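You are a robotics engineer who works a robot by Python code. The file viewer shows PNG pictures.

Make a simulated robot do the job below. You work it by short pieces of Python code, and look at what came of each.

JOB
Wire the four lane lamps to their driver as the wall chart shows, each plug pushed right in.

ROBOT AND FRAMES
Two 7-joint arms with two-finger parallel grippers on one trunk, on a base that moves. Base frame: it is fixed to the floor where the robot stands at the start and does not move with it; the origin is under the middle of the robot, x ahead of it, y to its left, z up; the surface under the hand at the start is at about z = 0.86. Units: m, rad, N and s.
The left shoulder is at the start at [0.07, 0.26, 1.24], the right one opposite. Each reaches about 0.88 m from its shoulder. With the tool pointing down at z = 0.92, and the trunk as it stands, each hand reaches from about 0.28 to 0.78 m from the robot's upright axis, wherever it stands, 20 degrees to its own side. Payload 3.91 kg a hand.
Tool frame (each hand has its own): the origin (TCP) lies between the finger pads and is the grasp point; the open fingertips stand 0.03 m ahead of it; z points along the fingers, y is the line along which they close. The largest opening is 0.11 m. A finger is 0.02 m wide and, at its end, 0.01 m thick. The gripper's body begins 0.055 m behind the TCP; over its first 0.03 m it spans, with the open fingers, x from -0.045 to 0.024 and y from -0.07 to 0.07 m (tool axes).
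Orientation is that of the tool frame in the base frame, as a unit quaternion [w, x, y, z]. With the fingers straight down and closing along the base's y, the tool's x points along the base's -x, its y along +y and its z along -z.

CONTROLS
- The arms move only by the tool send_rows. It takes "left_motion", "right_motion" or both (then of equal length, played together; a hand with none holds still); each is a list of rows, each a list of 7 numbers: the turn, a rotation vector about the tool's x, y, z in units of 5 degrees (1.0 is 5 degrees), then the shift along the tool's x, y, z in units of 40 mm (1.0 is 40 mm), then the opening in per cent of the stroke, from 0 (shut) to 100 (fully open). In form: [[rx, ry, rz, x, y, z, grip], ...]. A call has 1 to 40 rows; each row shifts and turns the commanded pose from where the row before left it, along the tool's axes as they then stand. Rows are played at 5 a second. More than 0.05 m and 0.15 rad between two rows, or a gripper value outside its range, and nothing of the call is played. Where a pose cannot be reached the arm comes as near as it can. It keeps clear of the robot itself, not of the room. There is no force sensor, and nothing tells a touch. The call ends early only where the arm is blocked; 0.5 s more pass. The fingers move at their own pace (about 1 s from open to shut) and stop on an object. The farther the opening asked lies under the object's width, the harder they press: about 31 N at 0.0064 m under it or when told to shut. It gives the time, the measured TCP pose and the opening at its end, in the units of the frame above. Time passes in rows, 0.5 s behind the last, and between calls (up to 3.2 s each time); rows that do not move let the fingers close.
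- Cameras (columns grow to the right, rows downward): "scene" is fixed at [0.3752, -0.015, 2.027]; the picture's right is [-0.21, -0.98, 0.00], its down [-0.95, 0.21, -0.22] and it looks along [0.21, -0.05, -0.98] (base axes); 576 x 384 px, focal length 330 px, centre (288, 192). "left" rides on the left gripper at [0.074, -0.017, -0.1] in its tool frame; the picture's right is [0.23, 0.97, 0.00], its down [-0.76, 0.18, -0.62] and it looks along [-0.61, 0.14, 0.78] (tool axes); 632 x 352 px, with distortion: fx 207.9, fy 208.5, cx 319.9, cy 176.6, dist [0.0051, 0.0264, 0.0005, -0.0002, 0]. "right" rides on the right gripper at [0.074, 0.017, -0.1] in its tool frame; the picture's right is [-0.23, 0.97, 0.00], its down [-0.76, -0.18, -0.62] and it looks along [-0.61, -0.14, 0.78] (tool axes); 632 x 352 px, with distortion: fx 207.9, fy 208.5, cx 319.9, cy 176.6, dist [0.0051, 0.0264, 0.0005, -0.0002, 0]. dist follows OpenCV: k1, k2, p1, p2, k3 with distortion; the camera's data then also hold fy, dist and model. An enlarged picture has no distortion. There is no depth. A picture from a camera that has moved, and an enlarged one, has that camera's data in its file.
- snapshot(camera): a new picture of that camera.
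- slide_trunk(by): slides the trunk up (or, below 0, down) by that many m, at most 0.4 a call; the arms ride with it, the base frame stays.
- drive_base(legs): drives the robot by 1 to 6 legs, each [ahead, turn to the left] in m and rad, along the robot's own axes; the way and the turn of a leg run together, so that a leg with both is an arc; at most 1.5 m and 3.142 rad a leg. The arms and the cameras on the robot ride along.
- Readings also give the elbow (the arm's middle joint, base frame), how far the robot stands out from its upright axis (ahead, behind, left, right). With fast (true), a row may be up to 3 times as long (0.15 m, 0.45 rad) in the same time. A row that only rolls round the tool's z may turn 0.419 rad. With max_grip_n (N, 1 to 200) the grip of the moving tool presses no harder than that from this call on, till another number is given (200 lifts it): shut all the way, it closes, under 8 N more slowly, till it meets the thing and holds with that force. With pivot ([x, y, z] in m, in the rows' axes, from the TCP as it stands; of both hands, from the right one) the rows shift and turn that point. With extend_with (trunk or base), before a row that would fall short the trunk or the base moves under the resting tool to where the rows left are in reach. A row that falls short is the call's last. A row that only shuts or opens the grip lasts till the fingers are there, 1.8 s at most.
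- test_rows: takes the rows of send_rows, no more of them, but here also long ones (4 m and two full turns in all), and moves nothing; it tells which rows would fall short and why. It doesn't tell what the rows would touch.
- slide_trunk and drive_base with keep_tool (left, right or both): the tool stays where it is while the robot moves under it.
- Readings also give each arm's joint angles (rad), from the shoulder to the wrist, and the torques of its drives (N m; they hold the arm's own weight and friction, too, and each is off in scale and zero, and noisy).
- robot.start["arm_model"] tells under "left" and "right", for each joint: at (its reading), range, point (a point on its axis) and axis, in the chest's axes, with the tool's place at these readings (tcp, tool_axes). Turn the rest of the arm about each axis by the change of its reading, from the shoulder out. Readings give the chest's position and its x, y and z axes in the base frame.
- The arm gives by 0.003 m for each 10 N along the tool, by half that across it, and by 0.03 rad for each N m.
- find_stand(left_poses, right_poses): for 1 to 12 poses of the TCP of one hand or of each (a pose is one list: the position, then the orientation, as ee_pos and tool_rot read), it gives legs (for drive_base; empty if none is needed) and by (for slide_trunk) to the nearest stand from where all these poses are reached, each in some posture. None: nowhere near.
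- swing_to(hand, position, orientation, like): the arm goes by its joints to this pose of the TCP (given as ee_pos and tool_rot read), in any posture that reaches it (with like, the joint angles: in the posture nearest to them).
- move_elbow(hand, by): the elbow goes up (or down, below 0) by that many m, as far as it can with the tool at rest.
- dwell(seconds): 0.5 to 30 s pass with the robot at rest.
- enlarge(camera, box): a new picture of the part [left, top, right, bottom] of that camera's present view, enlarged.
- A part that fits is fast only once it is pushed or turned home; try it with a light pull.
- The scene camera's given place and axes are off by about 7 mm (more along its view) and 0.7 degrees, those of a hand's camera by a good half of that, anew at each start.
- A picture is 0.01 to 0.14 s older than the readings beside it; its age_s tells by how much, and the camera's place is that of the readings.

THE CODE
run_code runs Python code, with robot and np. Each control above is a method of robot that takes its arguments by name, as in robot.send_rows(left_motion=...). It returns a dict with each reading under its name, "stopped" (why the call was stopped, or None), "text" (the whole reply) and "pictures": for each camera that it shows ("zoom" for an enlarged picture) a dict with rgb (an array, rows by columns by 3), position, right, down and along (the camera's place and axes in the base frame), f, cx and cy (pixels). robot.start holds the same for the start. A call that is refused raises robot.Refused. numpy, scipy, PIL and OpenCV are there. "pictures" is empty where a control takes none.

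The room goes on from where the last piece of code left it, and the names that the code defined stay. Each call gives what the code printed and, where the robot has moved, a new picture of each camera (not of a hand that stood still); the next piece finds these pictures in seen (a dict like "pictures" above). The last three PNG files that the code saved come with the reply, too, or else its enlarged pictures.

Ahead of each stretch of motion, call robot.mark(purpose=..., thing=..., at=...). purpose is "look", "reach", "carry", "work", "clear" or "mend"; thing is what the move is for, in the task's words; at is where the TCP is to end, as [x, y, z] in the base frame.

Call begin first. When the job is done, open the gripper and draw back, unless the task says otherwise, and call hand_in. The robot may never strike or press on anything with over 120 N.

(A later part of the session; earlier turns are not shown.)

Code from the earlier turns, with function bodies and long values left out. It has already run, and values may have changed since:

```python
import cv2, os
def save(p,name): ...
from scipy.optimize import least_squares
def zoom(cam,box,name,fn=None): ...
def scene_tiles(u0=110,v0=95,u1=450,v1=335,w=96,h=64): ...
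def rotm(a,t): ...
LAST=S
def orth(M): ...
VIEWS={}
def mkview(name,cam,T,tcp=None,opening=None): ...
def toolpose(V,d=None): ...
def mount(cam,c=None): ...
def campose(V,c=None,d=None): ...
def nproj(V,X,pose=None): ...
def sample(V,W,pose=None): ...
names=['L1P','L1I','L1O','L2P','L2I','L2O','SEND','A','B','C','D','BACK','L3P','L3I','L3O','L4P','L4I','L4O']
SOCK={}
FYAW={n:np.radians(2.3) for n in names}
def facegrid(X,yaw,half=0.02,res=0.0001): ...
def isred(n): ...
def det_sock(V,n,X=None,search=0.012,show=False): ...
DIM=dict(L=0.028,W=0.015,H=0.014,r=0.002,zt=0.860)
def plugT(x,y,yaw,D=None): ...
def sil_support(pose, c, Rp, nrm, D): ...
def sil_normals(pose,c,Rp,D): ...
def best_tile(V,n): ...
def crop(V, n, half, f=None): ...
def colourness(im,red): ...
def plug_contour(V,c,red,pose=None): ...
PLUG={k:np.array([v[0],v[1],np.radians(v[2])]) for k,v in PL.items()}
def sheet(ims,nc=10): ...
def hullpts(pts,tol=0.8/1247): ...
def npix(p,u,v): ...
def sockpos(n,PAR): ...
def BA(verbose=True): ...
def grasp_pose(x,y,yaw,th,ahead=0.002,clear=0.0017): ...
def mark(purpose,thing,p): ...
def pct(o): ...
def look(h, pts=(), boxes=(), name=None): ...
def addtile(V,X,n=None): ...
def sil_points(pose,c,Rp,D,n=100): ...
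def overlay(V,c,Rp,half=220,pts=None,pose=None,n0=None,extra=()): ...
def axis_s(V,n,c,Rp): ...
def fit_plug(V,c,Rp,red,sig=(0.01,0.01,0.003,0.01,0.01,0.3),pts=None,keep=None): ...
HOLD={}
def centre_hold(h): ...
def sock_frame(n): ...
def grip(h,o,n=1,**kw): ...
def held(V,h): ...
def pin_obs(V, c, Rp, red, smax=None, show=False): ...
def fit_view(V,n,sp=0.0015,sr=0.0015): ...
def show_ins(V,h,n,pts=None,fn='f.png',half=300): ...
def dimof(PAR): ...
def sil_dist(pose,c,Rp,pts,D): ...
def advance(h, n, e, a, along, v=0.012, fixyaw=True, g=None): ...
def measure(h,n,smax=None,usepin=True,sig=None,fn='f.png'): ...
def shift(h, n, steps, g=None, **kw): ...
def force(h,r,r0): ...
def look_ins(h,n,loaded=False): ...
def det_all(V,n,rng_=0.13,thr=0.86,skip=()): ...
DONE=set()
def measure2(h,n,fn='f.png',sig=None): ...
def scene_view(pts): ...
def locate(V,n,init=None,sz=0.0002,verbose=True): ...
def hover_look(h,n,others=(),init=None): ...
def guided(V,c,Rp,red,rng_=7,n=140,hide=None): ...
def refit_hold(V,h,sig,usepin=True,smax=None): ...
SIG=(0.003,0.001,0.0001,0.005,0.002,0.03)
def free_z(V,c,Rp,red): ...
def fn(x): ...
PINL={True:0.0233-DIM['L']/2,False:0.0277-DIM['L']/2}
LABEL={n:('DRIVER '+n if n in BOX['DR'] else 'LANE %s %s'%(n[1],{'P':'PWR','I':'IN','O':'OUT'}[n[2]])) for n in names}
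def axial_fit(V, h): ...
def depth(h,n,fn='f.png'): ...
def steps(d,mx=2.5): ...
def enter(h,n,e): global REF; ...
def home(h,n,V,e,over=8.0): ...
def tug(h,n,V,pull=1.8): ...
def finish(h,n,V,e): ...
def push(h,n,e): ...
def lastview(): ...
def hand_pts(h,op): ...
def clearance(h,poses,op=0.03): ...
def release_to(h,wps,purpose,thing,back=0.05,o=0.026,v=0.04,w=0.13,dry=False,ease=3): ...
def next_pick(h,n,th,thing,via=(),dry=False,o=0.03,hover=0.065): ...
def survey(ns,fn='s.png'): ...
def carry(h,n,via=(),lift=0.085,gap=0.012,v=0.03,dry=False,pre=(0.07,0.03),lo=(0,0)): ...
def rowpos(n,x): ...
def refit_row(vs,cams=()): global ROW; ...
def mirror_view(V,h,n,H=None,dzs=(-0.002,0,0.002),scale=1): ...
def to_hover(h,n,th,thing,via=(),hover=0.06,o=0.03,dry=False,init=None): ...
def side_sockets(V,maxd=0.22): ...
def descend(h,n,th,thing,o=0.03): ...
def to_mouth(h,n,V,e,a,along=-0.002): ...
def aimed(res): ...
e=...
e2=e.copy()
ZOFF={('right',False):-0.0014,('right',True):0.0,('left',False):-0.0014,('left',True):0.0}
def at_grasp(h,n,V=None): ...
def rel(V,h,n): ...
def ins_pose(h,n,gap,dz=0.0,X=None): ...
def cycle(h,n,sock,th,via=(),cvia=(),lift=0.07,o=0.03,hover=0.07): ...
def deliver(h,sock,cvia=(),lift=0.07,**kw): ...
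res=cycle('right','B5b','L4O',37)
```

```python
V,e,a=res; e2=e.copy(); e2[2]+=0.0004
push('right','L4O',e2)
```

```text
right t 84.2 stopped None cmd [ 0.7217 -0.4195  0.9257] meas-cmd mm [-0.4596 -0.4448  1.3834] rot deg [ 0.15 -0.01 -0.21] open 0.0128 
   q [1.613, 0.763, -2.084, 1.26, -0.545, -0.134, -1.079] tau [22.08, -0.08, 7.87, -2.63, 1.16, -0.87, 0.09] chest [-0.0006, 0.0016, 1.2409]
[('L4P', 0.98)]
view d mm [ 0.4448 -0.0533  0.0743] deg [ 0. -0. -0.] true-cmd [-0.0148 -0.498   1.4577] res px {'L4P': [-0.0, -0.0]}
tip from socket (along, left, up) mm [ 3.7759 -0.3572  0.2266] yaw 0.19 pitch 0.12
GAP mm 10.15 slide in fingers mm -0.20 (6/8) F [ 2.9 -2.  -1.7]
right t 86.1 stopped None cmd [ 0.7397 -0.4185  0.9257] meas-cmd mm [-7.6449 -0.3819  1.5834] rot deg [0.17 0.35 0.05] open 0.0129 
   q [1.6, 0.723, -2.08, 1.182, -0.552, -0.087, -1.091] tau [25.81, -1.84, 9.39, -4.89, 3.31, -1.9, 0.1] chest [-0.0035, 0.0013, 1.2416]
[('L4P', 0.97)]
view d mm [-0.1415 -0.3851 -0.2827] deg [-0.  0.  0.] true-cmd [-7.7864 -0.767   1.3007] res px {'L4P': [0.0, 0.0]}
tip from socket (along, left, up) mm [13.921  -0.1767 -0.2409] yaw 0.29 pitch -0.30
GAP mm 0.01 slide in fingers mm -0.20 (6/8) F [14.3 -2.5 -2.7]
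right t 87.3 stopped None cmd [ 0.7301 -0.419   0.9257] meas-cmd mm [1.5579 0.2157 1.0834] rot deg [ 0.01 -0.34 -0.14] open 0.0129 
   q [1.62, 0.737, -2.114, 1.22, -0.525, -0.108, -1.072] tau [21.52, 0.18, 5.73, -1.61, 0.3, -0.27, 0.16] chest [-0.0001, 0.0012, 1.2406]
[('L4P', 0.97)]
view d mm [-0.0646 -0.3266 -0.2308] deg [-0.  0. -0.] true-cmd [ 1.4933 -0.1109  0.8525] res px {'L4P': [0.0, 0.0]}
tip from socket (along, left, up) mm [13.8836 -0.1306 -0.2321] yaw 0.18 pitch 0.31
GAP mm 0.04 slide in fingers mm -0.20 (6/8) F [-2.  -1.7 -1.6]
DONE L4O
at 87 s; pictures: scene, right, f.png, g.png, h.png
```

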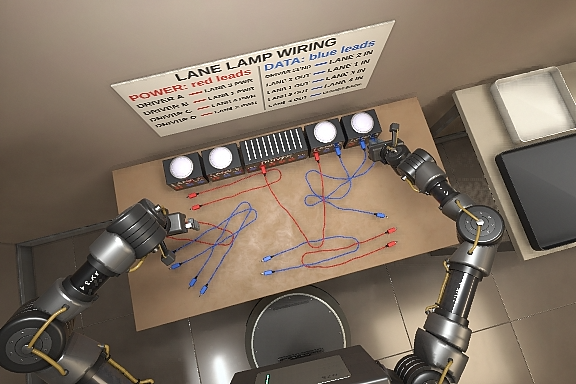

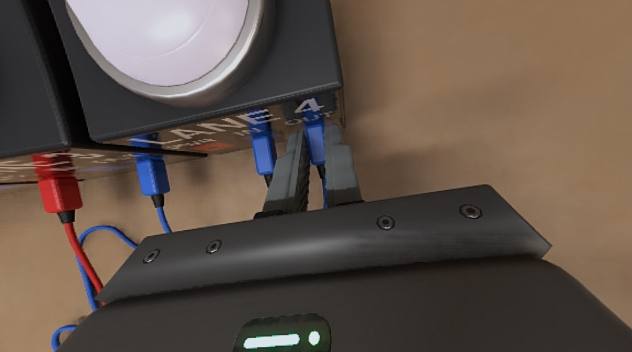

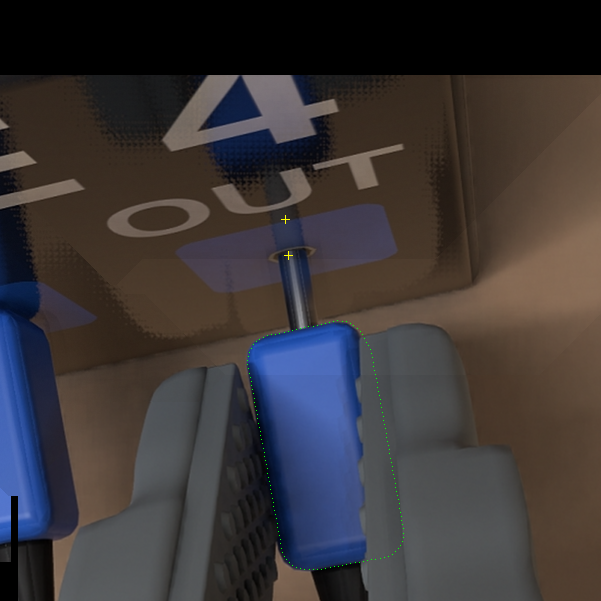

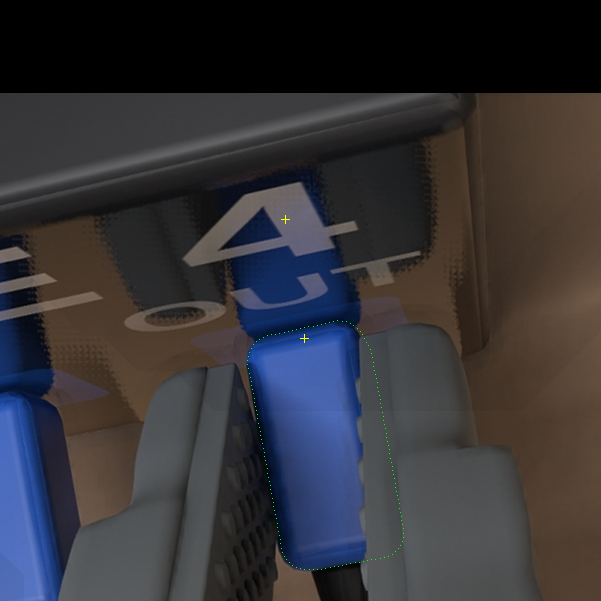

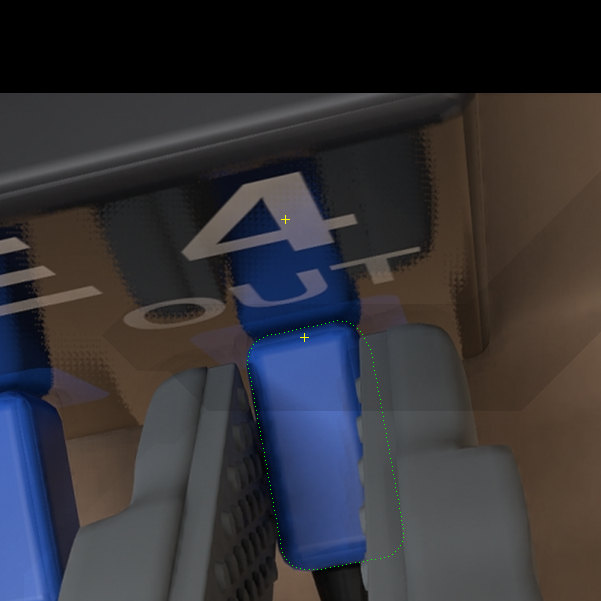

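```python
LBL={}
def lblpos(m): return SOCK[m]+np.array([0,0,0.019])
def lblgrid(m,ex=0.0):
    res=0.0001; a=np.arange(-0.016-ex,0.016+ex+res/2,res); b=np.arange(-0.0055-ex,0.0055+ex+res/2,res); yaw=FYAW[m]
    return lblpos(m)+a[None,:,None]*np.array([np.sin(yaw),-np.cos(yaw),0])+b[:,None,None]*np.array([0,0,-1.0])
def white(im): return cv2.GaussianBlur(im.min(2).astype(np.float32),(0,0),1.5)
def learn_labels(V):
    so=[m for m in V.get('so',{}) if '#' not in m]
    if len(so)<3 and len(V.get('so',{}))<4: return
    pc,_=campose(V)
    for m in names:
        d=pc-lblpos(m); dist=np.linalg.norm(d); q=-d[0]/dist/dist
        if min(abs(SOCK[m][1]-SOCK[k.split('#')[0]][1]) for k in V['so'])>0.05 or dist>0.22 or q<LBL.get(m,(0,))[0]*1.05: continue
        im,ok=sample(V,lblgrid(m))
        if ok.all() and m not in V.get('done',()): LBL[m]=(q,white(im),V['name'])
def det_label(V,m,ex=0.004):
    if m not in LBL: return None,0
    W=lblgrid(m,ex); im,ok=sample(V,W); t=LBL[m][1]; c=np.nan_to_num(cv2.matchTemplate(white(im),t,cv2.TM_CCOEFF_NORMED))
    i,j=np.unravel_index(np.argmax(c),c.shape); sc=c[i,j]
    if not(0<i<c.shape[0]-1 and 0<j<c.shape[1]-1) or ok[i:i+t.shape[0],j:j+t.shape[1]].mean()<0.97: return None,0
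    di=0.5*(c[i-1,j]-c[i+1,j])/(c[i-1,j]-2*sc+c[i+1,j]); dj=0.5*(c[i,j-1]-c[i,j+1])/(c[i,j-1]-2*sc+c[i,j+1])
    return nproj(V,W[i+t.shape[0]//2,j+t.shape[1]//2]+di*(W[1,0]-W[0,0])+dj*(W[0,1]-W[0,0])),float(sc)
def lm(m): return lblpos(m[:-1]) if m.endswith('#') else SOCK[m]
for vn,V in VIEWS.items():
    if V['cam']!='scene' and V.get('so') and len(V['so'])>=3 and vn not in('L0','R0'): learn_labels(V)
print({m:(round(v[0],1),v[2]) for m,v in LBL.items()})
save(sheet([np.repeat(np.clip(v[1]*1.5,0,255)[...,None],3,2) for v in LBL.values()],4),'f.png')
def look_ins(h,n,loaded=False):
    V=look(h)
    if loaded: V['pt']=np.array(LAST[h+'_ee_pos'])
    c,Rp=held(V,h); addtile(V,c+Rp[:,0]*0.022); addtile(V,c-Rp[:,0]*0.004)
    for m in names:
        if abs(SOCK[m][1]-SOCK[n][1])<0.13: addtile(V,SOCK[m]+[0,0,0.01])
    return V
def det_all(V,n,rng_=0.13,thr=0.86,skip=()):
    near=sorted([m for m in names if abs(SOCK[m][1]-SOCK[n][1])<rng_],key=lambda m:abs(SOCK[m][1]-SOCK[n][1])); ms=[m for m in near if m not in skip and m not in DONE]; o=[]
    for m in ms+[k+'#' for k in near]:
        uv,sc=det_label(V,m[:-1],0.011) if m.endswith('#') else det_sock(V,m,search=0.017)[:2]
        if sc>0.9:
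            s=least_squares(lambda d:np.r_[(nproj(None,lm(m),campose(V,None,np.r_[d,0,0,0]))-uv)*1247,d/0.0015],np.zeros(3),x_scale=0.001); V['d']=np.r_[s.x,0,0,0]; break
    V['so']={}
    for m in ms:
        uv,sc,im=det_sock(V,m,search=0.006); o.append((m,round(sc,2)))
        if sc>thr: V['so'][m]=uv
    for m in near:
        if m in LBL and abs(SOCK[m][1]-SOCK[n][1])<0.1:
            uv,sc=det_label(V,m); o.append((m+'#',round(sc,2)))
            if sc>0.88: V['so'][m+'#']=uv
    if len(V['so'])<4: print(o)
def fit_view(V,n,sp=0.0015,sr=0.0015):
    so=V['so']; ms=list(so)
    def fn(d):
        pose=campose(V,None,d); r=[]
        for m in ms:
            e=(nproj(None,lm(m),pose)-so[m])*1247/(0.9 if m.endswith('#') else 0.45)/(1+abs(lm(m)[1]-SOCK[n][1])/0.08); r.append(np.sign(e)*np.sqrt(8*(np.sqrt(1+e*e/4)-1)))
        return np.concatenate(r+[d/np.array([sp]*3+[sr]*3)])
    s=least_squares(fn,np.zeros(6),x_scale=0.001); V['d']=s.x; pose=campose(V)
    print('view true-cmd',((toolpose(V)[0]-V['cmd'][0])*1e3).round(2),'deg',np.degrees(s.x[3:]).round(2),'res px',{m:round(float(np.linalg.norm(nproj(None,lm(m),pose)-so[m])*1247),1) for m in ms})
def measure(h,n,smax=None,usepin=True,sig=None,fn='f.png'):
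    V=look_ins(h,n); det_all(V,n); fit_view(V,n); learn_labels(V)
    cH,RH,pts=refit_hold(V,h,sig or SIG,usepin,smax); HOLD[h].update(c=cH,R=RH)
    e,a=rel(V,h,n); show_ins(V,h,n,pts,fn); return V,e,a
V,e,gap,sl=depth('right','L4O','g.png')
survey(['B5a'])
next_pick('right','B5a',37,'',dry=True)
```

```text
{'D': (np.float64(1.8), 'R3'), 'BACK': (np.float64(2.4), 'R3'), 'L3P': (np.float64(3.1), 'R3'), 'L3I': (np.float64(3.2), 'R3'), 'L3O': (np.float64(2.9), 'R19'), 'L2O': (np.float64(1.7), 'R13'), 'SEND': (np.float64(2.5), 'R13'), 'A': (np.float64(2.9), 'R13'), 'B': (np.float64(3.0), 'R13'), 'C': (np.float64(2.7), 'R13'), 'L4P': (np.float64(2.9), 'R19'), 'L4I': (np.float64(2.9), 'R26'), 'L4O': (np.float64(3.0), 'R26')}
[('L4P', 0.97), ('L4O#', 0.87), ('L4I#', 0.88), ('L4P#', 0.97)]
view true-cmd [ 1.33 -0.01  0.98] deg [-0.02 -0.02 -0.02] res px {'L4P': 1.7, 'L4I#': 1.1, 'L4P#': 5.3}
tip from socket (along, left, up) mm [13.7367 -0.0459 -0.0877] yaw 0.16 pitch 0.33
GAP mm 0.19 slide in fingers mm -0.20 (6/8) F [-2.  -1.7 -1.6]
B5a at [ 0.4855 -0.3838] yaw -115.2 moved mm [-0.8295 -0.9083] dz -0.01 med px 0.54 130
22 every row is in reach clear mm: fingers-box 27 body-box 78 body-table 48 body-plugs 108
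at 87 s; pictures: scene, f.png, g.png, s.png
```

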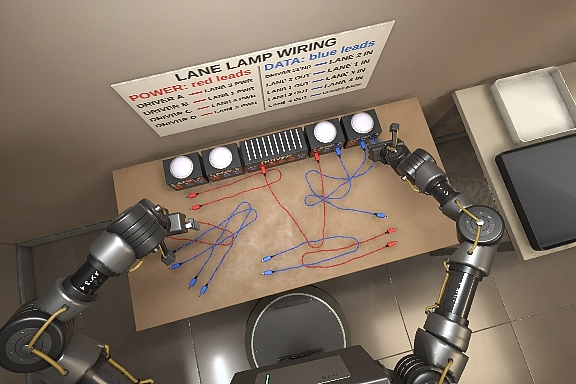

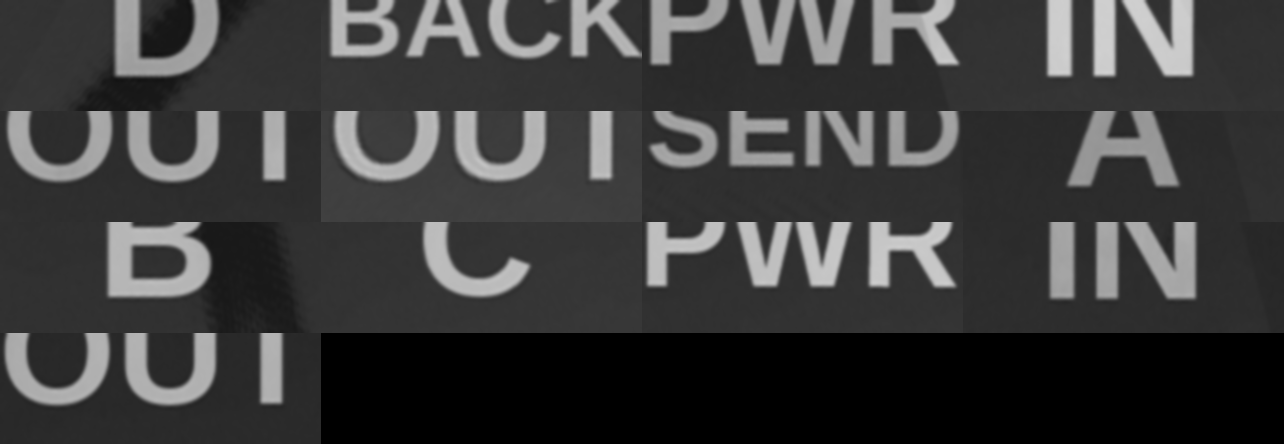

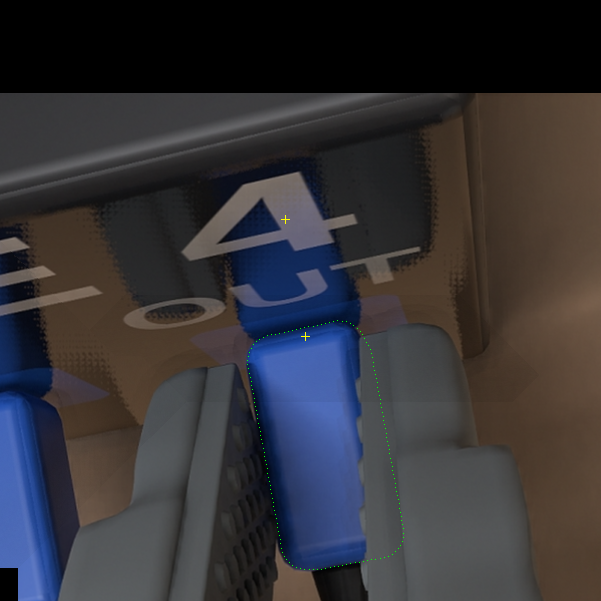

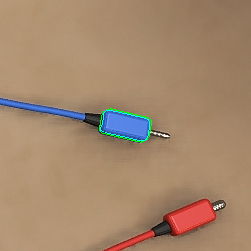

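```python
LOFF=0.0
def lblpos(m): return SOCK[m]+np.array([LOFF*np.cos(FYAW[m]),LOFF*np.sin(FYAW[m]),0.0215])
VIEWS.pop(list(VIEWS)[-1]) if '#' in ''.join(lastview().get('so',{})) else None
for vn,V in VIEWS.items():
    if V.get('so'): V['so']={k:v for k,v in V['so'].items() if '#' not in k}
def relearn():
    LBL.clear()
    for vn,V in VIEWS.items():
        if V['cam']!='scene' and V.get('so') and len(V['so'])>=3 and vn not in('L0','R0'): learn_labels(V)
for LOFF in(0,0.0003,0.0006,0.0009,0.0012):
    relearn(); out=[]
    for vn in['R4','R5','R7','R9','R14','R16','R20','R21','R22','R1']:
        V=VIEWS[vn]; rr=[]
        for m in LBL:
            if min(abs(SOCK[m][1]-SOCK[k][1]) for k in V['so'])<0.03:
                uv,sc=det_label(V,m)
                if sc>0.88 and LBL[m][2]!=vn: rr.append((uv-nproj(V,lblpos(m)))*1247)
        if rr: out.append((vn,len(rr),np.median(rr,0).round(1).tolist()))
    print(LOFF,out)
```

```text
0 [('R4', 5, [-0.3, -0.9]), ('R5', 4, [-0.1, -1.5]), ('R7', 5, [0.2, -1.4]), ('R9', 4, [-0.8, -2.0]), ('R14', 5, [-0.2, -0.4]), ('R16', 4, [-0.2, -1.5]), ('R20', 3, [-0.2, -1.0]), ('R21', 2, [1.8, -1.7]), ('R22', 2, [1.5, -2.5]), ('R1', 1, [-3.9, 0.0])]
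0.0003 [('R4', 5, [0.0, 0.1]), ('R5', 4, [0.3, -0.6]), ('R7', 5, [0.5, -0.3]), ('R9', 4, [-0.4, -0.7]), ('R14', 5, [-0.1, 0.1]), ('R16', 4, [-0.1, -0.2]), ('R20', 3, [-0.1, -0.5]), ('R21', 2, [0.6, -0.4]), ('R22', 2, [0.2, -0.7]), ('R1', 1, [-1.1, -1.2])]
0.0006 [('R4', 5, [0.4, 0.6]), ('R5', 4, [0.7, 0.1]), ('R7', 4, [0.9, 0.9]), ('R9', 4, [0.1, 0.7]), ('R14', 5, [-0.0, 0.6]), ('R16', 4, [0.0, 1.0]), ('R20', 3, [-0.1, 0.1]), ('R21', 2, [-0.8, 0.8]), ('R22', 2, [-1.0, 1.0]), ('R1', 1, [1.7, -2.5])]
0.0009 [('R4', 5, [0.7, 1.6]), ('R5', 4, [1.1, 1.2]), ('R7', 4, [1.3, 2.2]), ('R9', 4, [0.6, 2.1]), ('R14', 5, [0.0, 1.2]), ('R16', 4, [0.3, 2.3]), ('R20', 3, [-0.1, 0.4]), ('R21', 2, [-2.2, 2.0]), ('R22', 2, [-2.2, 2.7]), ('R1', 1, [4.3, -3.6])]
0.0012 [('R4', 5, [1.0, 2.3]), ('R5', 4, [1.3, 2.2]), ('R7', 4, [1.6, 3.2]), ('R9', 4, [0.9, 3.5]), ('R14', 4, [0.2, 1.8]), ('R16', 3, [0.6, 3.8]), ('R20', 3, [-0.0, 0.9]), ('R21', 2, [-3.8, 3.1]), ('R22', 2, [-3.6, 4.4]), ('R1', 1, [7.2, -4.9])]
at 87 s; pictures: none, as the robot has not moved
```

```python
LOFF=0.00037; relearn()
res=cycle('right','B5a','BACK',37,lift=0.1)
```

```text
22 every row is in reach clear mm: fingers-box 27 body-box 79 body-table 48 body-plugs 108
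right t 88.1 stopped None cmd [ 0.7301 -0.419   0.9257] meas-cmd mm [-0.4421 -1.9843 -1.3166] rot deg [-0.39 -0.24 -0.03] open 0.0257 
   q [1.621, 0.738, -2.115, 1.229, -0.529, -0.117, -1.072] tau [22.58, -1.02, 7.63, -2.36, 1.13, -0.35, 0.14] chest [-0.0002, 0.0007, 1.2408]
right t 92.8 stopped None cmd [ 0.4924 -0.3693  0.8926] meas-cmd mm [ 1.1354 -0.2012 -0.5359] rot deg [-0.45 -0.11  0.16] open 0.0297 
   q [1.737, 0.25, -2.517, 1.525, -1.337, 0.244, 1.576] tau [23.36, -0.13, 3.74, -1.65, -1.26, -0.13, 0.16] chest [-0.0002, 0.0009, 1.2403]
B5a at [ 0.4845 -0.3835] yaw -115.0 moved mm [-1.0126  0.3249] dz -0.99 med px 2.44 130
size-based dz -0.54 mm, med 0.14 n 115
in tool mm [-2.235   1.9941 29.464 ] yaw off -0.2
28 every row is in reach clear mm: fingers-box 30 body-box 72 body-table 53 body-plugs 74
right t 93.6 stopped None cmd [ 0.4924 -0.3693  0.8926] meas-cmd mm [ 1.4354 -0.3012 -0.7359] rot deg [-0.43 -0.14 -0.21] open 0.0127 
   q [1.735, 0.25, -2.517, 1.518, -1.339, 0.25, 1.578] tau [21.88, -1.0, 3.71, -1.08, -1.25, -0.03, 0.09] chest [-0.0002, 0.0007, 1.2403]
right t 99.7 stopped None cmd [ 0.6906 -0.1509  0.9264] meas-cmd mm [ 0.271  -1.6891 -0.9962] rot deg [ 0.14 -0.17 -0.14] open 0.0127 
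   q [1.702, 0.274, -2.189, 1.48, -0.733, -0.424, -0.438] tau [24.37, -0.06, 6.89, -1.6, 0.56, -0.85, 0.14] chest [0.0006, 0.0015, 1.2381]
view true-cmd [ 1.24 -0.83 -0.74] deg [-0.    0.01  0.02] res px {'BACK': 0.4, 'D': 0.1, 'C': 0.3, 'L3I': 0.6, 'B': 0.2, 'BACK#': 0.2, 'D#': 0.1, 'L3P#': 0.6, 'C#': 0.8, 'L3I#': 0.4}
hold change mm [-0.3559 -0.3525  0.0028] deg [ 0.07 -0.01 -0.23] med px 0.60 64 pin off 0.10 r 1.70 res -0.7 | free dz 0.00
tip from socket (along, left, up) mm [-11.0887  -1.0712  -0.1965] yaw -0.22 pitch 0.18
4 rows
right t 100.7 stopped None cmd [ 0.7004 -0.1499  0.9263] meas-cmd mm [ 0.2291 -1.9501  0.0695] rot deg [ 0.14 -0.17 -0.25] open 0.0127 
   q [1.698, 0.264, -2.185, 1.442, -0.728, -0.4, -0.457] tau [23.96, -0.36, 6.22, -2.31, 0.86, -0.76, -0.01] chest [0.0006, 0.0014, 1.2381]
view true-cmd [-0.27 -1.05  0.87] deg [-0.09 -0.01 -0.03] res px {'BACK': 0.2, 'D': 0.4, 'C': 0.4, 'L3I': 0.4, 'B': 1.0, 'BACK#': 0.6, 'D#': 0.1, 'L3P#': 0.3, 'C#': 0.3, 'L3I#': 0.4}
hold change mm [0. 0. 0.] deg [ 0. -0.  0.] med px 0.67 64 pin off 0.10 r 1.70 res -1.2 | free dz 0.00
tip from socket (along, left, up) mm [-2.8521 -0.6768  1.2988] yaw -0.16 pitch 0.12
at 101 s; pictures: scene, right, g.png, f.png, m.png
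```

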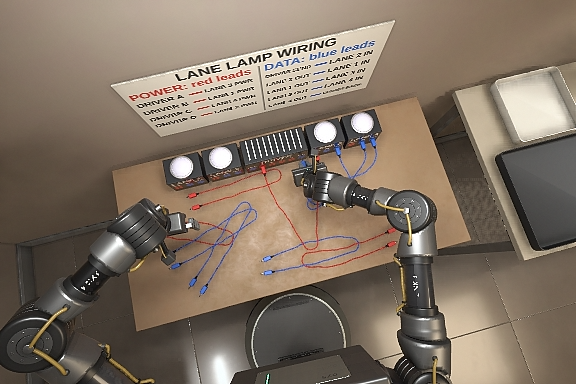

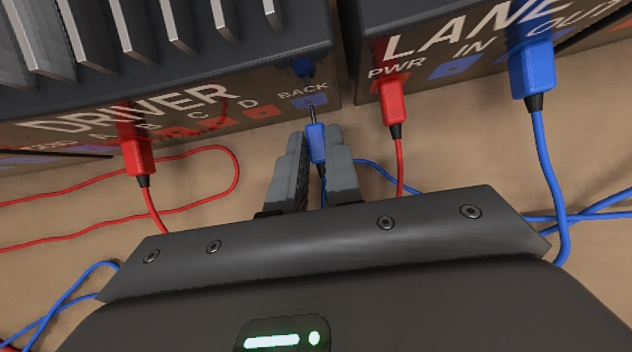

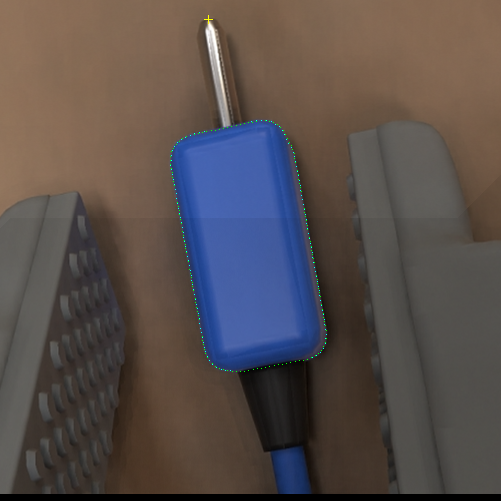

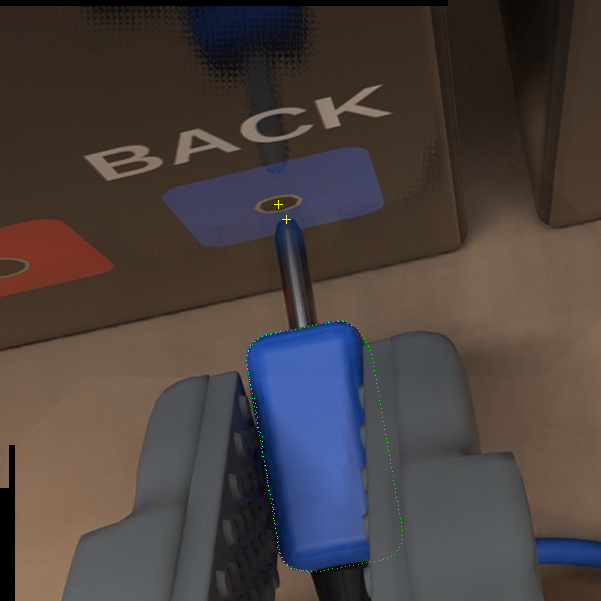

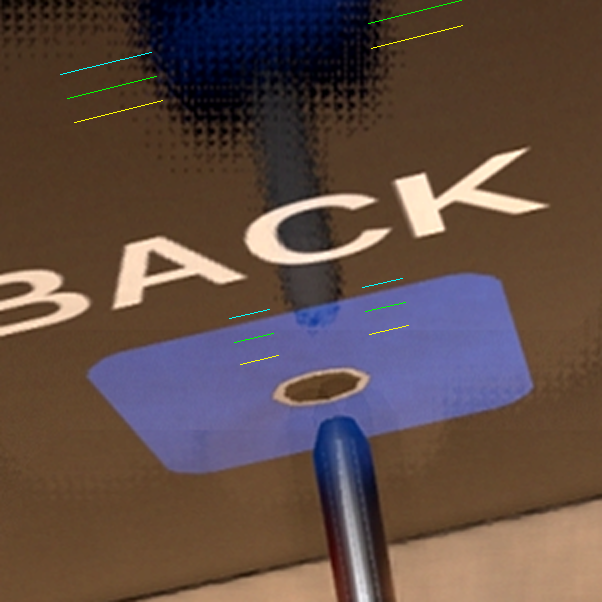

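```python
V,e,a=res
push('right','BACK',e)
```

```text
right t 102.3 stopped None cmd [ 0.7068 -0.1489  0.925 ] meas-cmd mm [-0.4793 -1.5599  0.4683] rot deg [ 0.06 -0.06 -0.03] open 0.0127 
   q [1.66, 0.269, -2.135, 1.396, -0.745, -0.405, -0.508] tau [25.07, 0.67, 7.39, -3.3, 1.11, -0.85, 0.02] chest [-0.0005, -0.0001, 1.2398]
view true-cmd [-0.5  -0.81  0.23] deg [-0.03 -0.02  0.01] res px {'D': 0.2, 'C': 1.4, 'L3I': 0.4, 'B': 1.5, 'BACK#': 0.2, 'D#': 0.4, 'L3P#': 0.6, 'C#': 0.5, 'L3I#': 0.3}
tip from socket (along, left, up) mm [ 3.3458  0.1149 -0.7013] yaw -0.27 pitch 0.04
GAP mm 10.58 slide in fingers mm -0.05 (7/8) F [1.  0.2 1.3]
right t 104.1 stopped None cmd [ 0.7248 -0.148   0.925 ] meas-cmd mm [-5.794  -2.3934 -0.0317] rot deg [-0.09  0.4   0.04] open 0.0127 
   q [1.651, 0.25, -2.133, 1.326, -0.738, -0.356, -0.545] tau [30.52, 2.06, 8.97, -6.34, 2.07, -2.77, 0.06] chest [-0.0019, -0.0001, 1.2399]
view true-cmd [-7.67 -1.42  0.49] deg [-0.05 -0.02 -0.03] res px {'D': 0.1, 'C': 0.8, 'L3I': 0.3, 'B': 1.7, 'BACK#': 0.2, 'D#': 0.4, 'L3P#': 0.7, 'C#': 0.6, 'L3I#': 0.5}
tip from socket (along, left, up) mm [13.968   0.0175 -0.8293] yaw -0.01 pitch -0.48
GAP mm -0.04 slide in fingers mm -0.05 (7/8) F [ 8.  -0.8  6.5]
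right t 105.2 stopped None cmd [ 0.7153 -0.1485  0.925 ] meas-cmd mm [ 3.3287 -1.8999 -0.5317] rot deg [-0.04 -0.43 -0.07] open 0.0127 
   q [1.653, 0.26, -2.133, 1.356, -0.731, -0.387, -0.536] tau [23.04, 0.92, 6.71, -0.71, 0.2, -0.35, 0.14] chest [0.0014, 0.0007, 1.2401]
view true-cmd [ 1.47 -0.99 -0.03] deg [-0.06 -0.    0.02] res px {'D': 0.2, 'C': 1.1, 'L3I': 0.2, 'B': 1.9, 'BACK#': 0.2, 'D#': 0.3, 'L3P#': 0.5, 'C#': 0.5, 'L3I#': 0.1}
tip from socket (along, left, up) mm [13.968  -0.0174 -0.6838] yaw -0.08 pitch 0.40
GAP mm -0.04 slide in fingers mm -0.05 (7/8) F [-6.3 -1.3  3.2]
DONE BACK
at 105 s; pictures: scene, right, f.png, g.png, h.png
```

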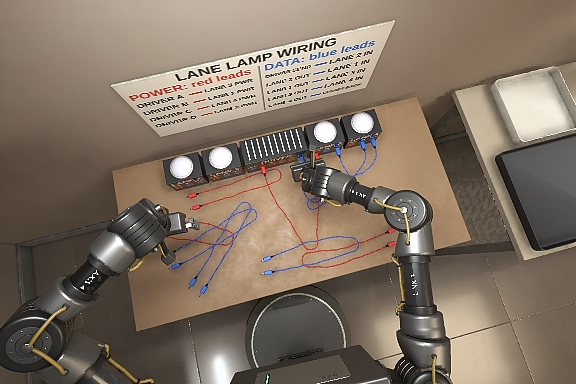

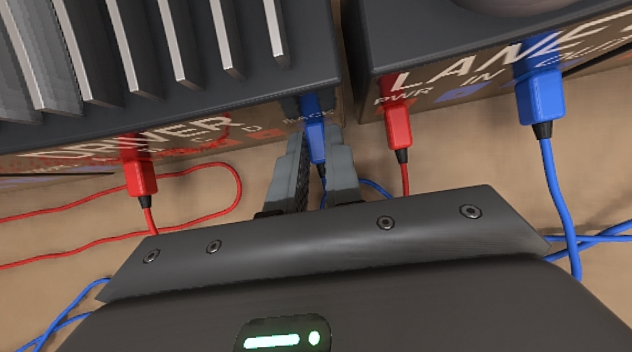

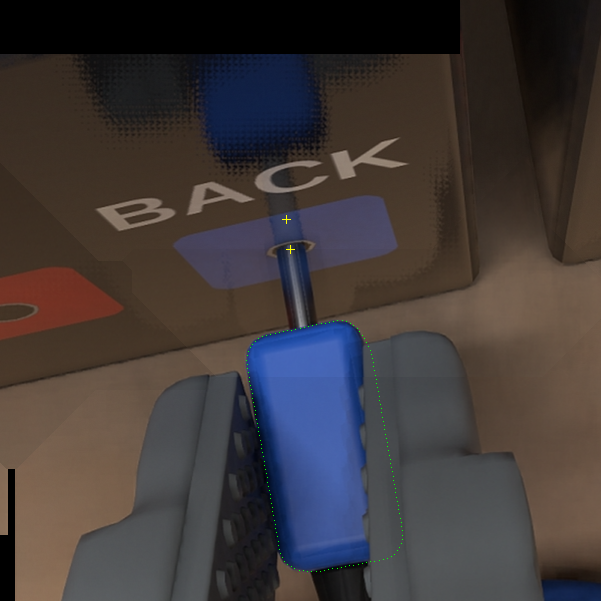

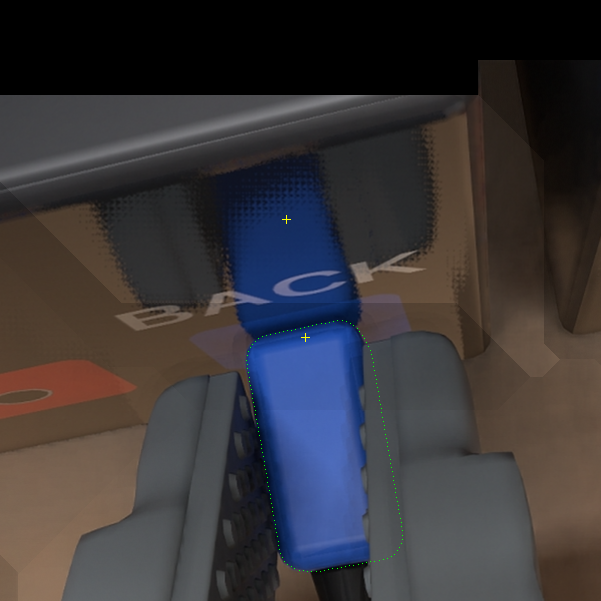

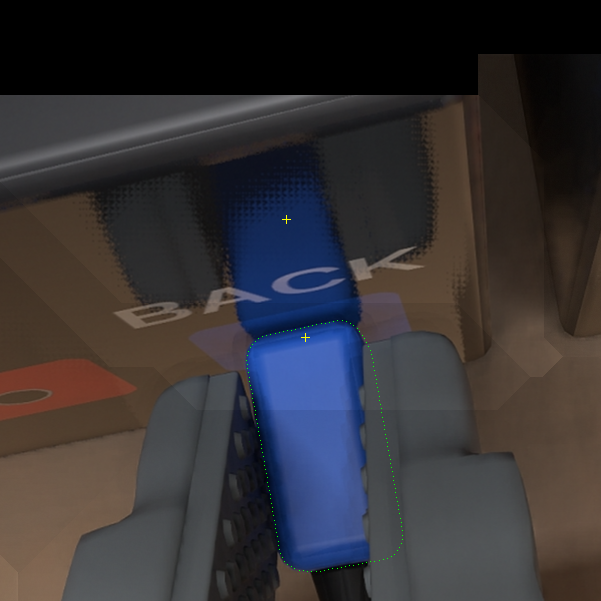

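```python
ZOFF[('right',False)]=-0.001; ZOFF[('left',False)]=-0.001
def tablemap(xr=(0.25,0.80),yr=(-0.55,0.55),res=0.0009,z=0.866,fn='map.png'):
    T=scene_tiles(v1=320); V=mkview('tmpS','scene',T)
    xs=np.arange(xr[1],xr[0],-res); ys=np.arange(yr[1],yr[0],-res); Y,X=np.meshgrid(ys,xs); out=sample(V,np.stack([X,Y,np.full_like(X,z)],-1))[0].astype(np.uint8); o=out.copy()
    for x in np.arange(np.ceil(xr[0]/0.05)*0.05,xr[1],0.05):
        r=int(round((xr[1]-x)/res)); cv2.line(o,(0,r),(o.shape[1],r),(255,255,255),1); [cv2.putText(i,'%.2f'%x,(2,r-2),0,0.4,(255,255,0),1) for i in(o,out)]
    for y in np.arange(np.ceil(yr[0]/0.05)*0.05,yr[1],0.05):
        c=int(round((yr[1]-y)/res)); cv2.line(o,(c,0),(c,o.shape[0]),(255,255,255),1); [cv2.putText(i,'%.2f'%y,(c+2,12),0,0.4,(255,255,0),1) for i in(o,out)]
    save((0.85*out+0.15*o).astype(np.uint8),fn); return V
tablemap()
zoom('scene',[285,222,381,286],'tang')
```

```text
at 105 s; pictures: map.png, tang.png
```

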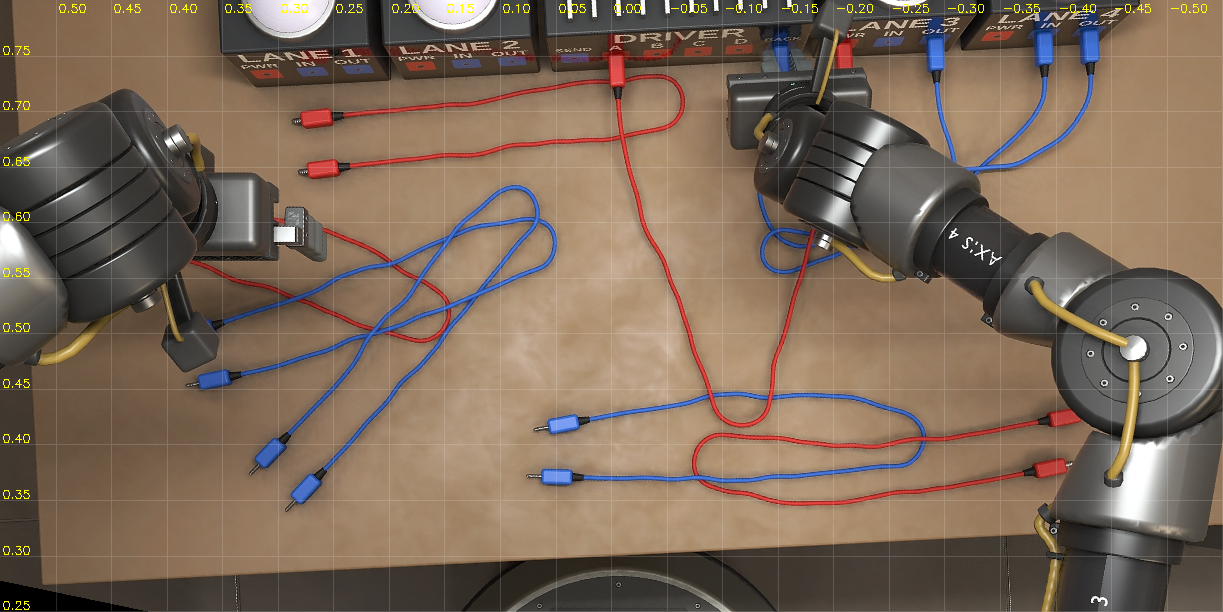

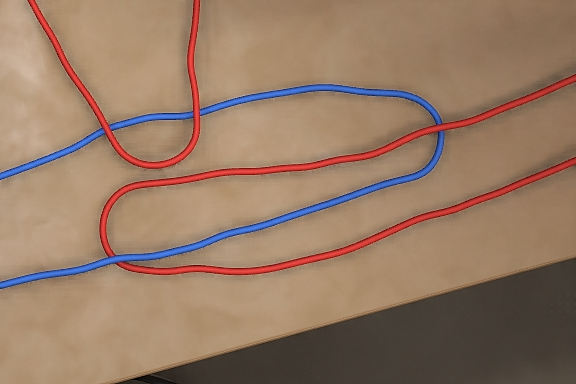

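```python
ZOFF[('right',True)]=-0.0003
res=cycle('right','R3b','C',37,lift=0.11)
```

```text
18 every row is in reach clear mm: fingers-box 29 body-box 81 body-table 48 body-plugs 108
right t 106.0 stopped None cmd [ 0.7153 -0.1485  0.925 ] meas-cmd mm [ 0.2287 -1.6999 -0.2317] rot deg [-0.36 -0.29 -0.18] open 0.026 
   q [1.653, 0.258, -2.133, 1.358, -0.74, -0.391, -0.532] tau [24.58, -0.65, 7.65, -1.98, 0.6, -0.61, 0.04] chest [0.0007, 0.0005, 1.2408]
right t 110.0 stopped None cmd [ 0.4218 -0.3911  0.8926] meas-cmd mm [ 1.6067 -0.8629 -1.8359] rot deg [-0.28 -0.07 -0.11] open 0.03 
   q [1.772, 0.354, -2.557, 2.122, -1.34, -0.326, 1.559] tau [19.58, -0.31, 3.06, 1.02, -1.37, -0.19, 0.12] chest [0.0011, -0.0, 1.2392]
R3b at [ 0.4245 -0.4065] yaw -79.5 moved mm [-0.2708  0.4379] dz -0.24 med px 0.25 121
size-based dz -0.38 mm, med 0.08 n 113
in tool mm [-2.6818  0.7345 28.3773] yaw off 0.2
23 every row is in reach clear mm: fingers-box 24 body-box 68 body-table 53 body-plugs 70
right t 110.8 stopped None cmd [ 0.4218 -0.3911  0.8926] meas-cmd mm [ 1.6067 -0.7629 -1.7359] rot deg [-0.28 -0.07 -0.11] open 0.0131 
   q [1.773, 0.354, -2.557, 2.122, -1.34, -0.326, 1.559] tau [18.83, -0.86, 3.42, 1.34, -1.29, -0.05, 0.05] chest [0.001, 0.0001, 1.2392]
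right t 115.9 stopped None cmd [ 0.6923 -0.0787  0.9247] meas-cmd mm [ 0.1341 -0.7705 -0.1749] rot deg [ 0.06 -0.07 -0.28] open 0.0128 
   q [1.679, 0.093, -2.175, 1.365, -0.799, -0.401, -0.333] tau [24.55, 0.6, 7.29, -2.18, 0.48, -0.89, 0.05] chest [0.001, 0.0003, 1.2396]
view true-cmd [-0.22  0.08 -0.21] deg [-0.05 -0.02  0.09] res px {'C': 0.2, 'D': 0.3, 'B': 0.4, 'SEND': 0.4, 'C#': 0.6, 'D#': 0.3, 'B#': 0.3, 'A#': 0.8, 'BACK#': 0.3}
hold change mm [-0.1215 -0.3195 -0.0004] deg [ 0.06 -0.   -0.12] med px 0.51 60 pin off -0.13 r 2.67 res -0.8 | free dz 0.01
tip from socket (along, left, up) mm [-12.3314  -0.4043   0.2098] yaw -0.38 pitch 0.02
4 rows
right t 117.1 stopped None cmd [ 0.7018 -0.0779  0.9245] meas-cmd mm [-0.2484 -0.4033  0.8784] rot deg [ 0.06 -0.07 -0.11] open 0.0128 
   q [1.674, 0.086, -2.176, 1.319, -0.78, -0.374, -0.372] tau [24.16, 0.32, 6.48, -2.8, 0.61, -0.61, 0.03] chest [0.001, 0.0003, 1.2397]
view true-cmd [ 0.2  -0.69  0.73] deg [-0.05 -0.01 -0.04] res px {'C': 0.4, 'D': 0.3, 'B': 0.2, 'SEND': 0.4, 'C#': 0.8, 'D#': 0.5, 'B#': 0.6, 'A#': 0.4, 'BACK#': 0.8}
hold change mm [ 0.0223 -0.0216 -0.0061] deg [ 0.06 -0.    0.07] med px 0.45 57 pin off -0.00 r 2.67 res -0.8 | free dz -0.19
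tip from socket (along, left, up) mm [-2.2818 -0.4747  1.0368] yaw 0.23 pitch 0.10
at 117 s; pictures: scene, right, g.png, f.png, m.png
```

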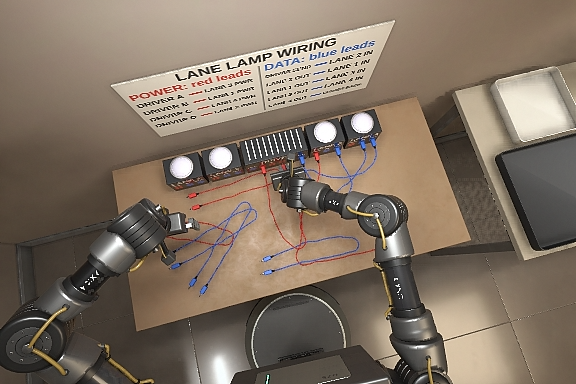

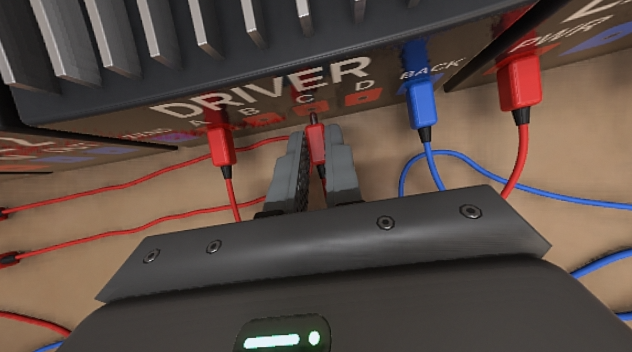

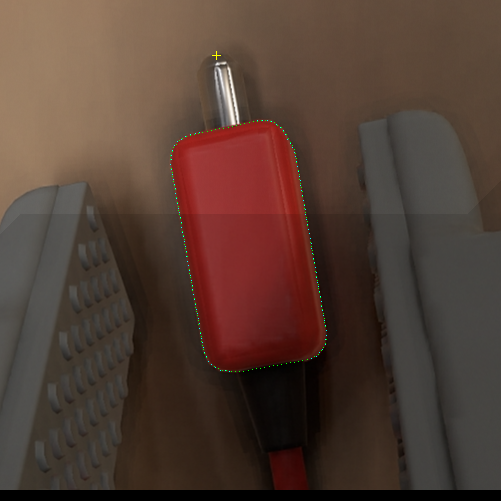

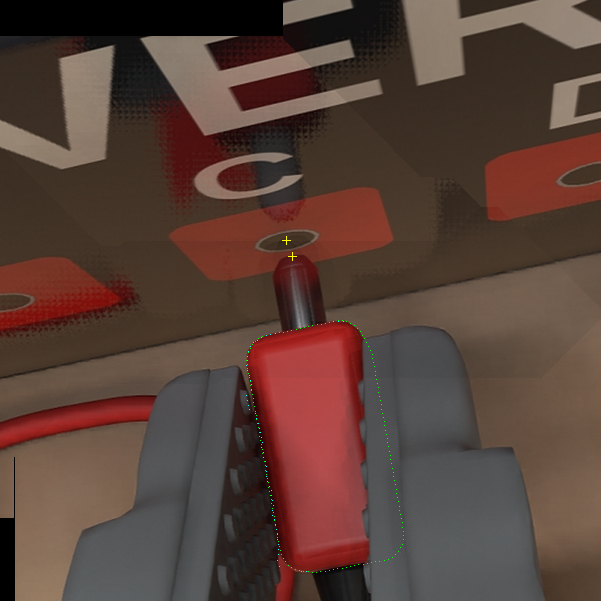

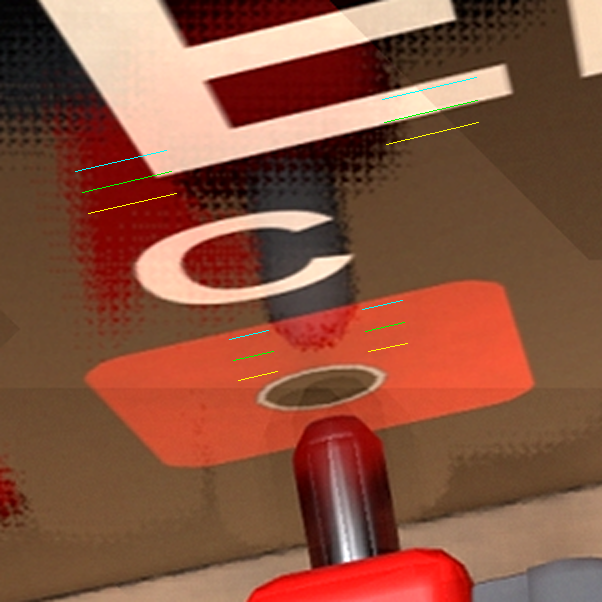

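```python
V,e,a=res; e2=e.copy(); e2[2]-=0.0002
push('right','C',e2)
survey(['B3a','B3b'])
```

```text
right t 118.6 stopped None cmd [ 0.7077 -0.0771  0.9237] meas-cmd mm [-1.0978 -0.6818  2.2152] rot deg [-0.05 -0.07 -0.15] open 0.0128 
   q [1.669, 0.077, -2.178, 1.29, -0.777, -0.361, -0.384] tau [23.81, -0.06, 7.19, -3.08, 1.1, -0.76, 0.06] chest [-0.0006, 0.0003, 1.2397]
view true-cmd [-1.41 -0.76  1.06] deg [-0.03  0.01 -0.04] res px {'D': 0.1, 'B': 0.3, 'SEND': 0.3, 'C#': 0.5, 'D#': 0.2, 'B#': 0.4, 'A#': 0.4, 'BACK#': 0.8}
tip from socket (along, left, up) mm [ 2.0104 -0.0936  0.5549] yaw 0.14 pitch 0.14
GAP mm 7.52 slide in fingers mm -0.00 (1/5) F [ 2.3  1.6 -1.1]
right t 120.1 stopped None cmd [ 0.7218 -0.0764  0.9237] meas-cmd mm [-7.8515 -1.81    2.5152] rot deg [-0.06  0.4   0.21] open 0.0128 
   q [1.658, 0.065, -2.178, 1.229, -0.77, -0.314, -0.419] tau [29.44, 1.56, 6.92, -8.0, 2.46, -3.12, 0.02] chest [-0.0032, -0.0015, 1.2402]
view true-cmd [-7.68 -1.22  1.55] deg [-0.01 -0.01 -0.04] res px {'D': 0.2, 'SEND': 0.4, 'D#': 0.4, 'B#': 0.5, 'A#': 0.5, 'BACK#': 0.4}
tip from socket (along, left, up) mm [ 9.5196 -0.1644  0.611 ] yaw 0.27 pitch -0.52
GAP mm 0.01 slide in fingers mm -0.00 (1/5) F [16.9  2.2 -1.1]
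right t 121.1 stopped None cmd [ 0.7122 -0.0769  0.9237] meas-cmd mm [ 1.2645 -1.2169  2.0152] rot deg [ 0.03 -0.43 -0.  ] open 0.0128 
   q [1.662, 0.073, -2.175, 1.26, -0.768, -0.347, -0.403] tau [22.59, -0.45, 6.58, -1.06, 0.67, -0.09, 0.13] chest [-0.0009, 0.0007, 1.2393]
view true-cmd [ 1.47 -0.74  1.07] deg [-0.05  0.    0.04] res px {'D': 0.2, 'B': 0.3, 'SEND': 0.4, 'D#': 0.6, 'B#': 0.8, 'A#': 0.3, 'BACK#': 0.4}
tip from socket (along, left, up) mm [ 9.467  -0.1909  0.6315] yaw 0.14 pitch 0.23
GAP mm 0.06 slide in fingers mm -0.00 (1/5) F [-2.7  1.1 -0.8]
DONE C
B3a at [0.3737 0.0489] yaw 98.0 moved mm [ 2.1912 -0.1774] dz 0.00 med px 0.18 128
B3b at [0.4187 0.0431] yaw 101.1 moved mm [-0.0037  0.1332] dz 0.00 med px 0.09 124
at 121 s; pictures: scene, right, g.png, h.png, s.png
```

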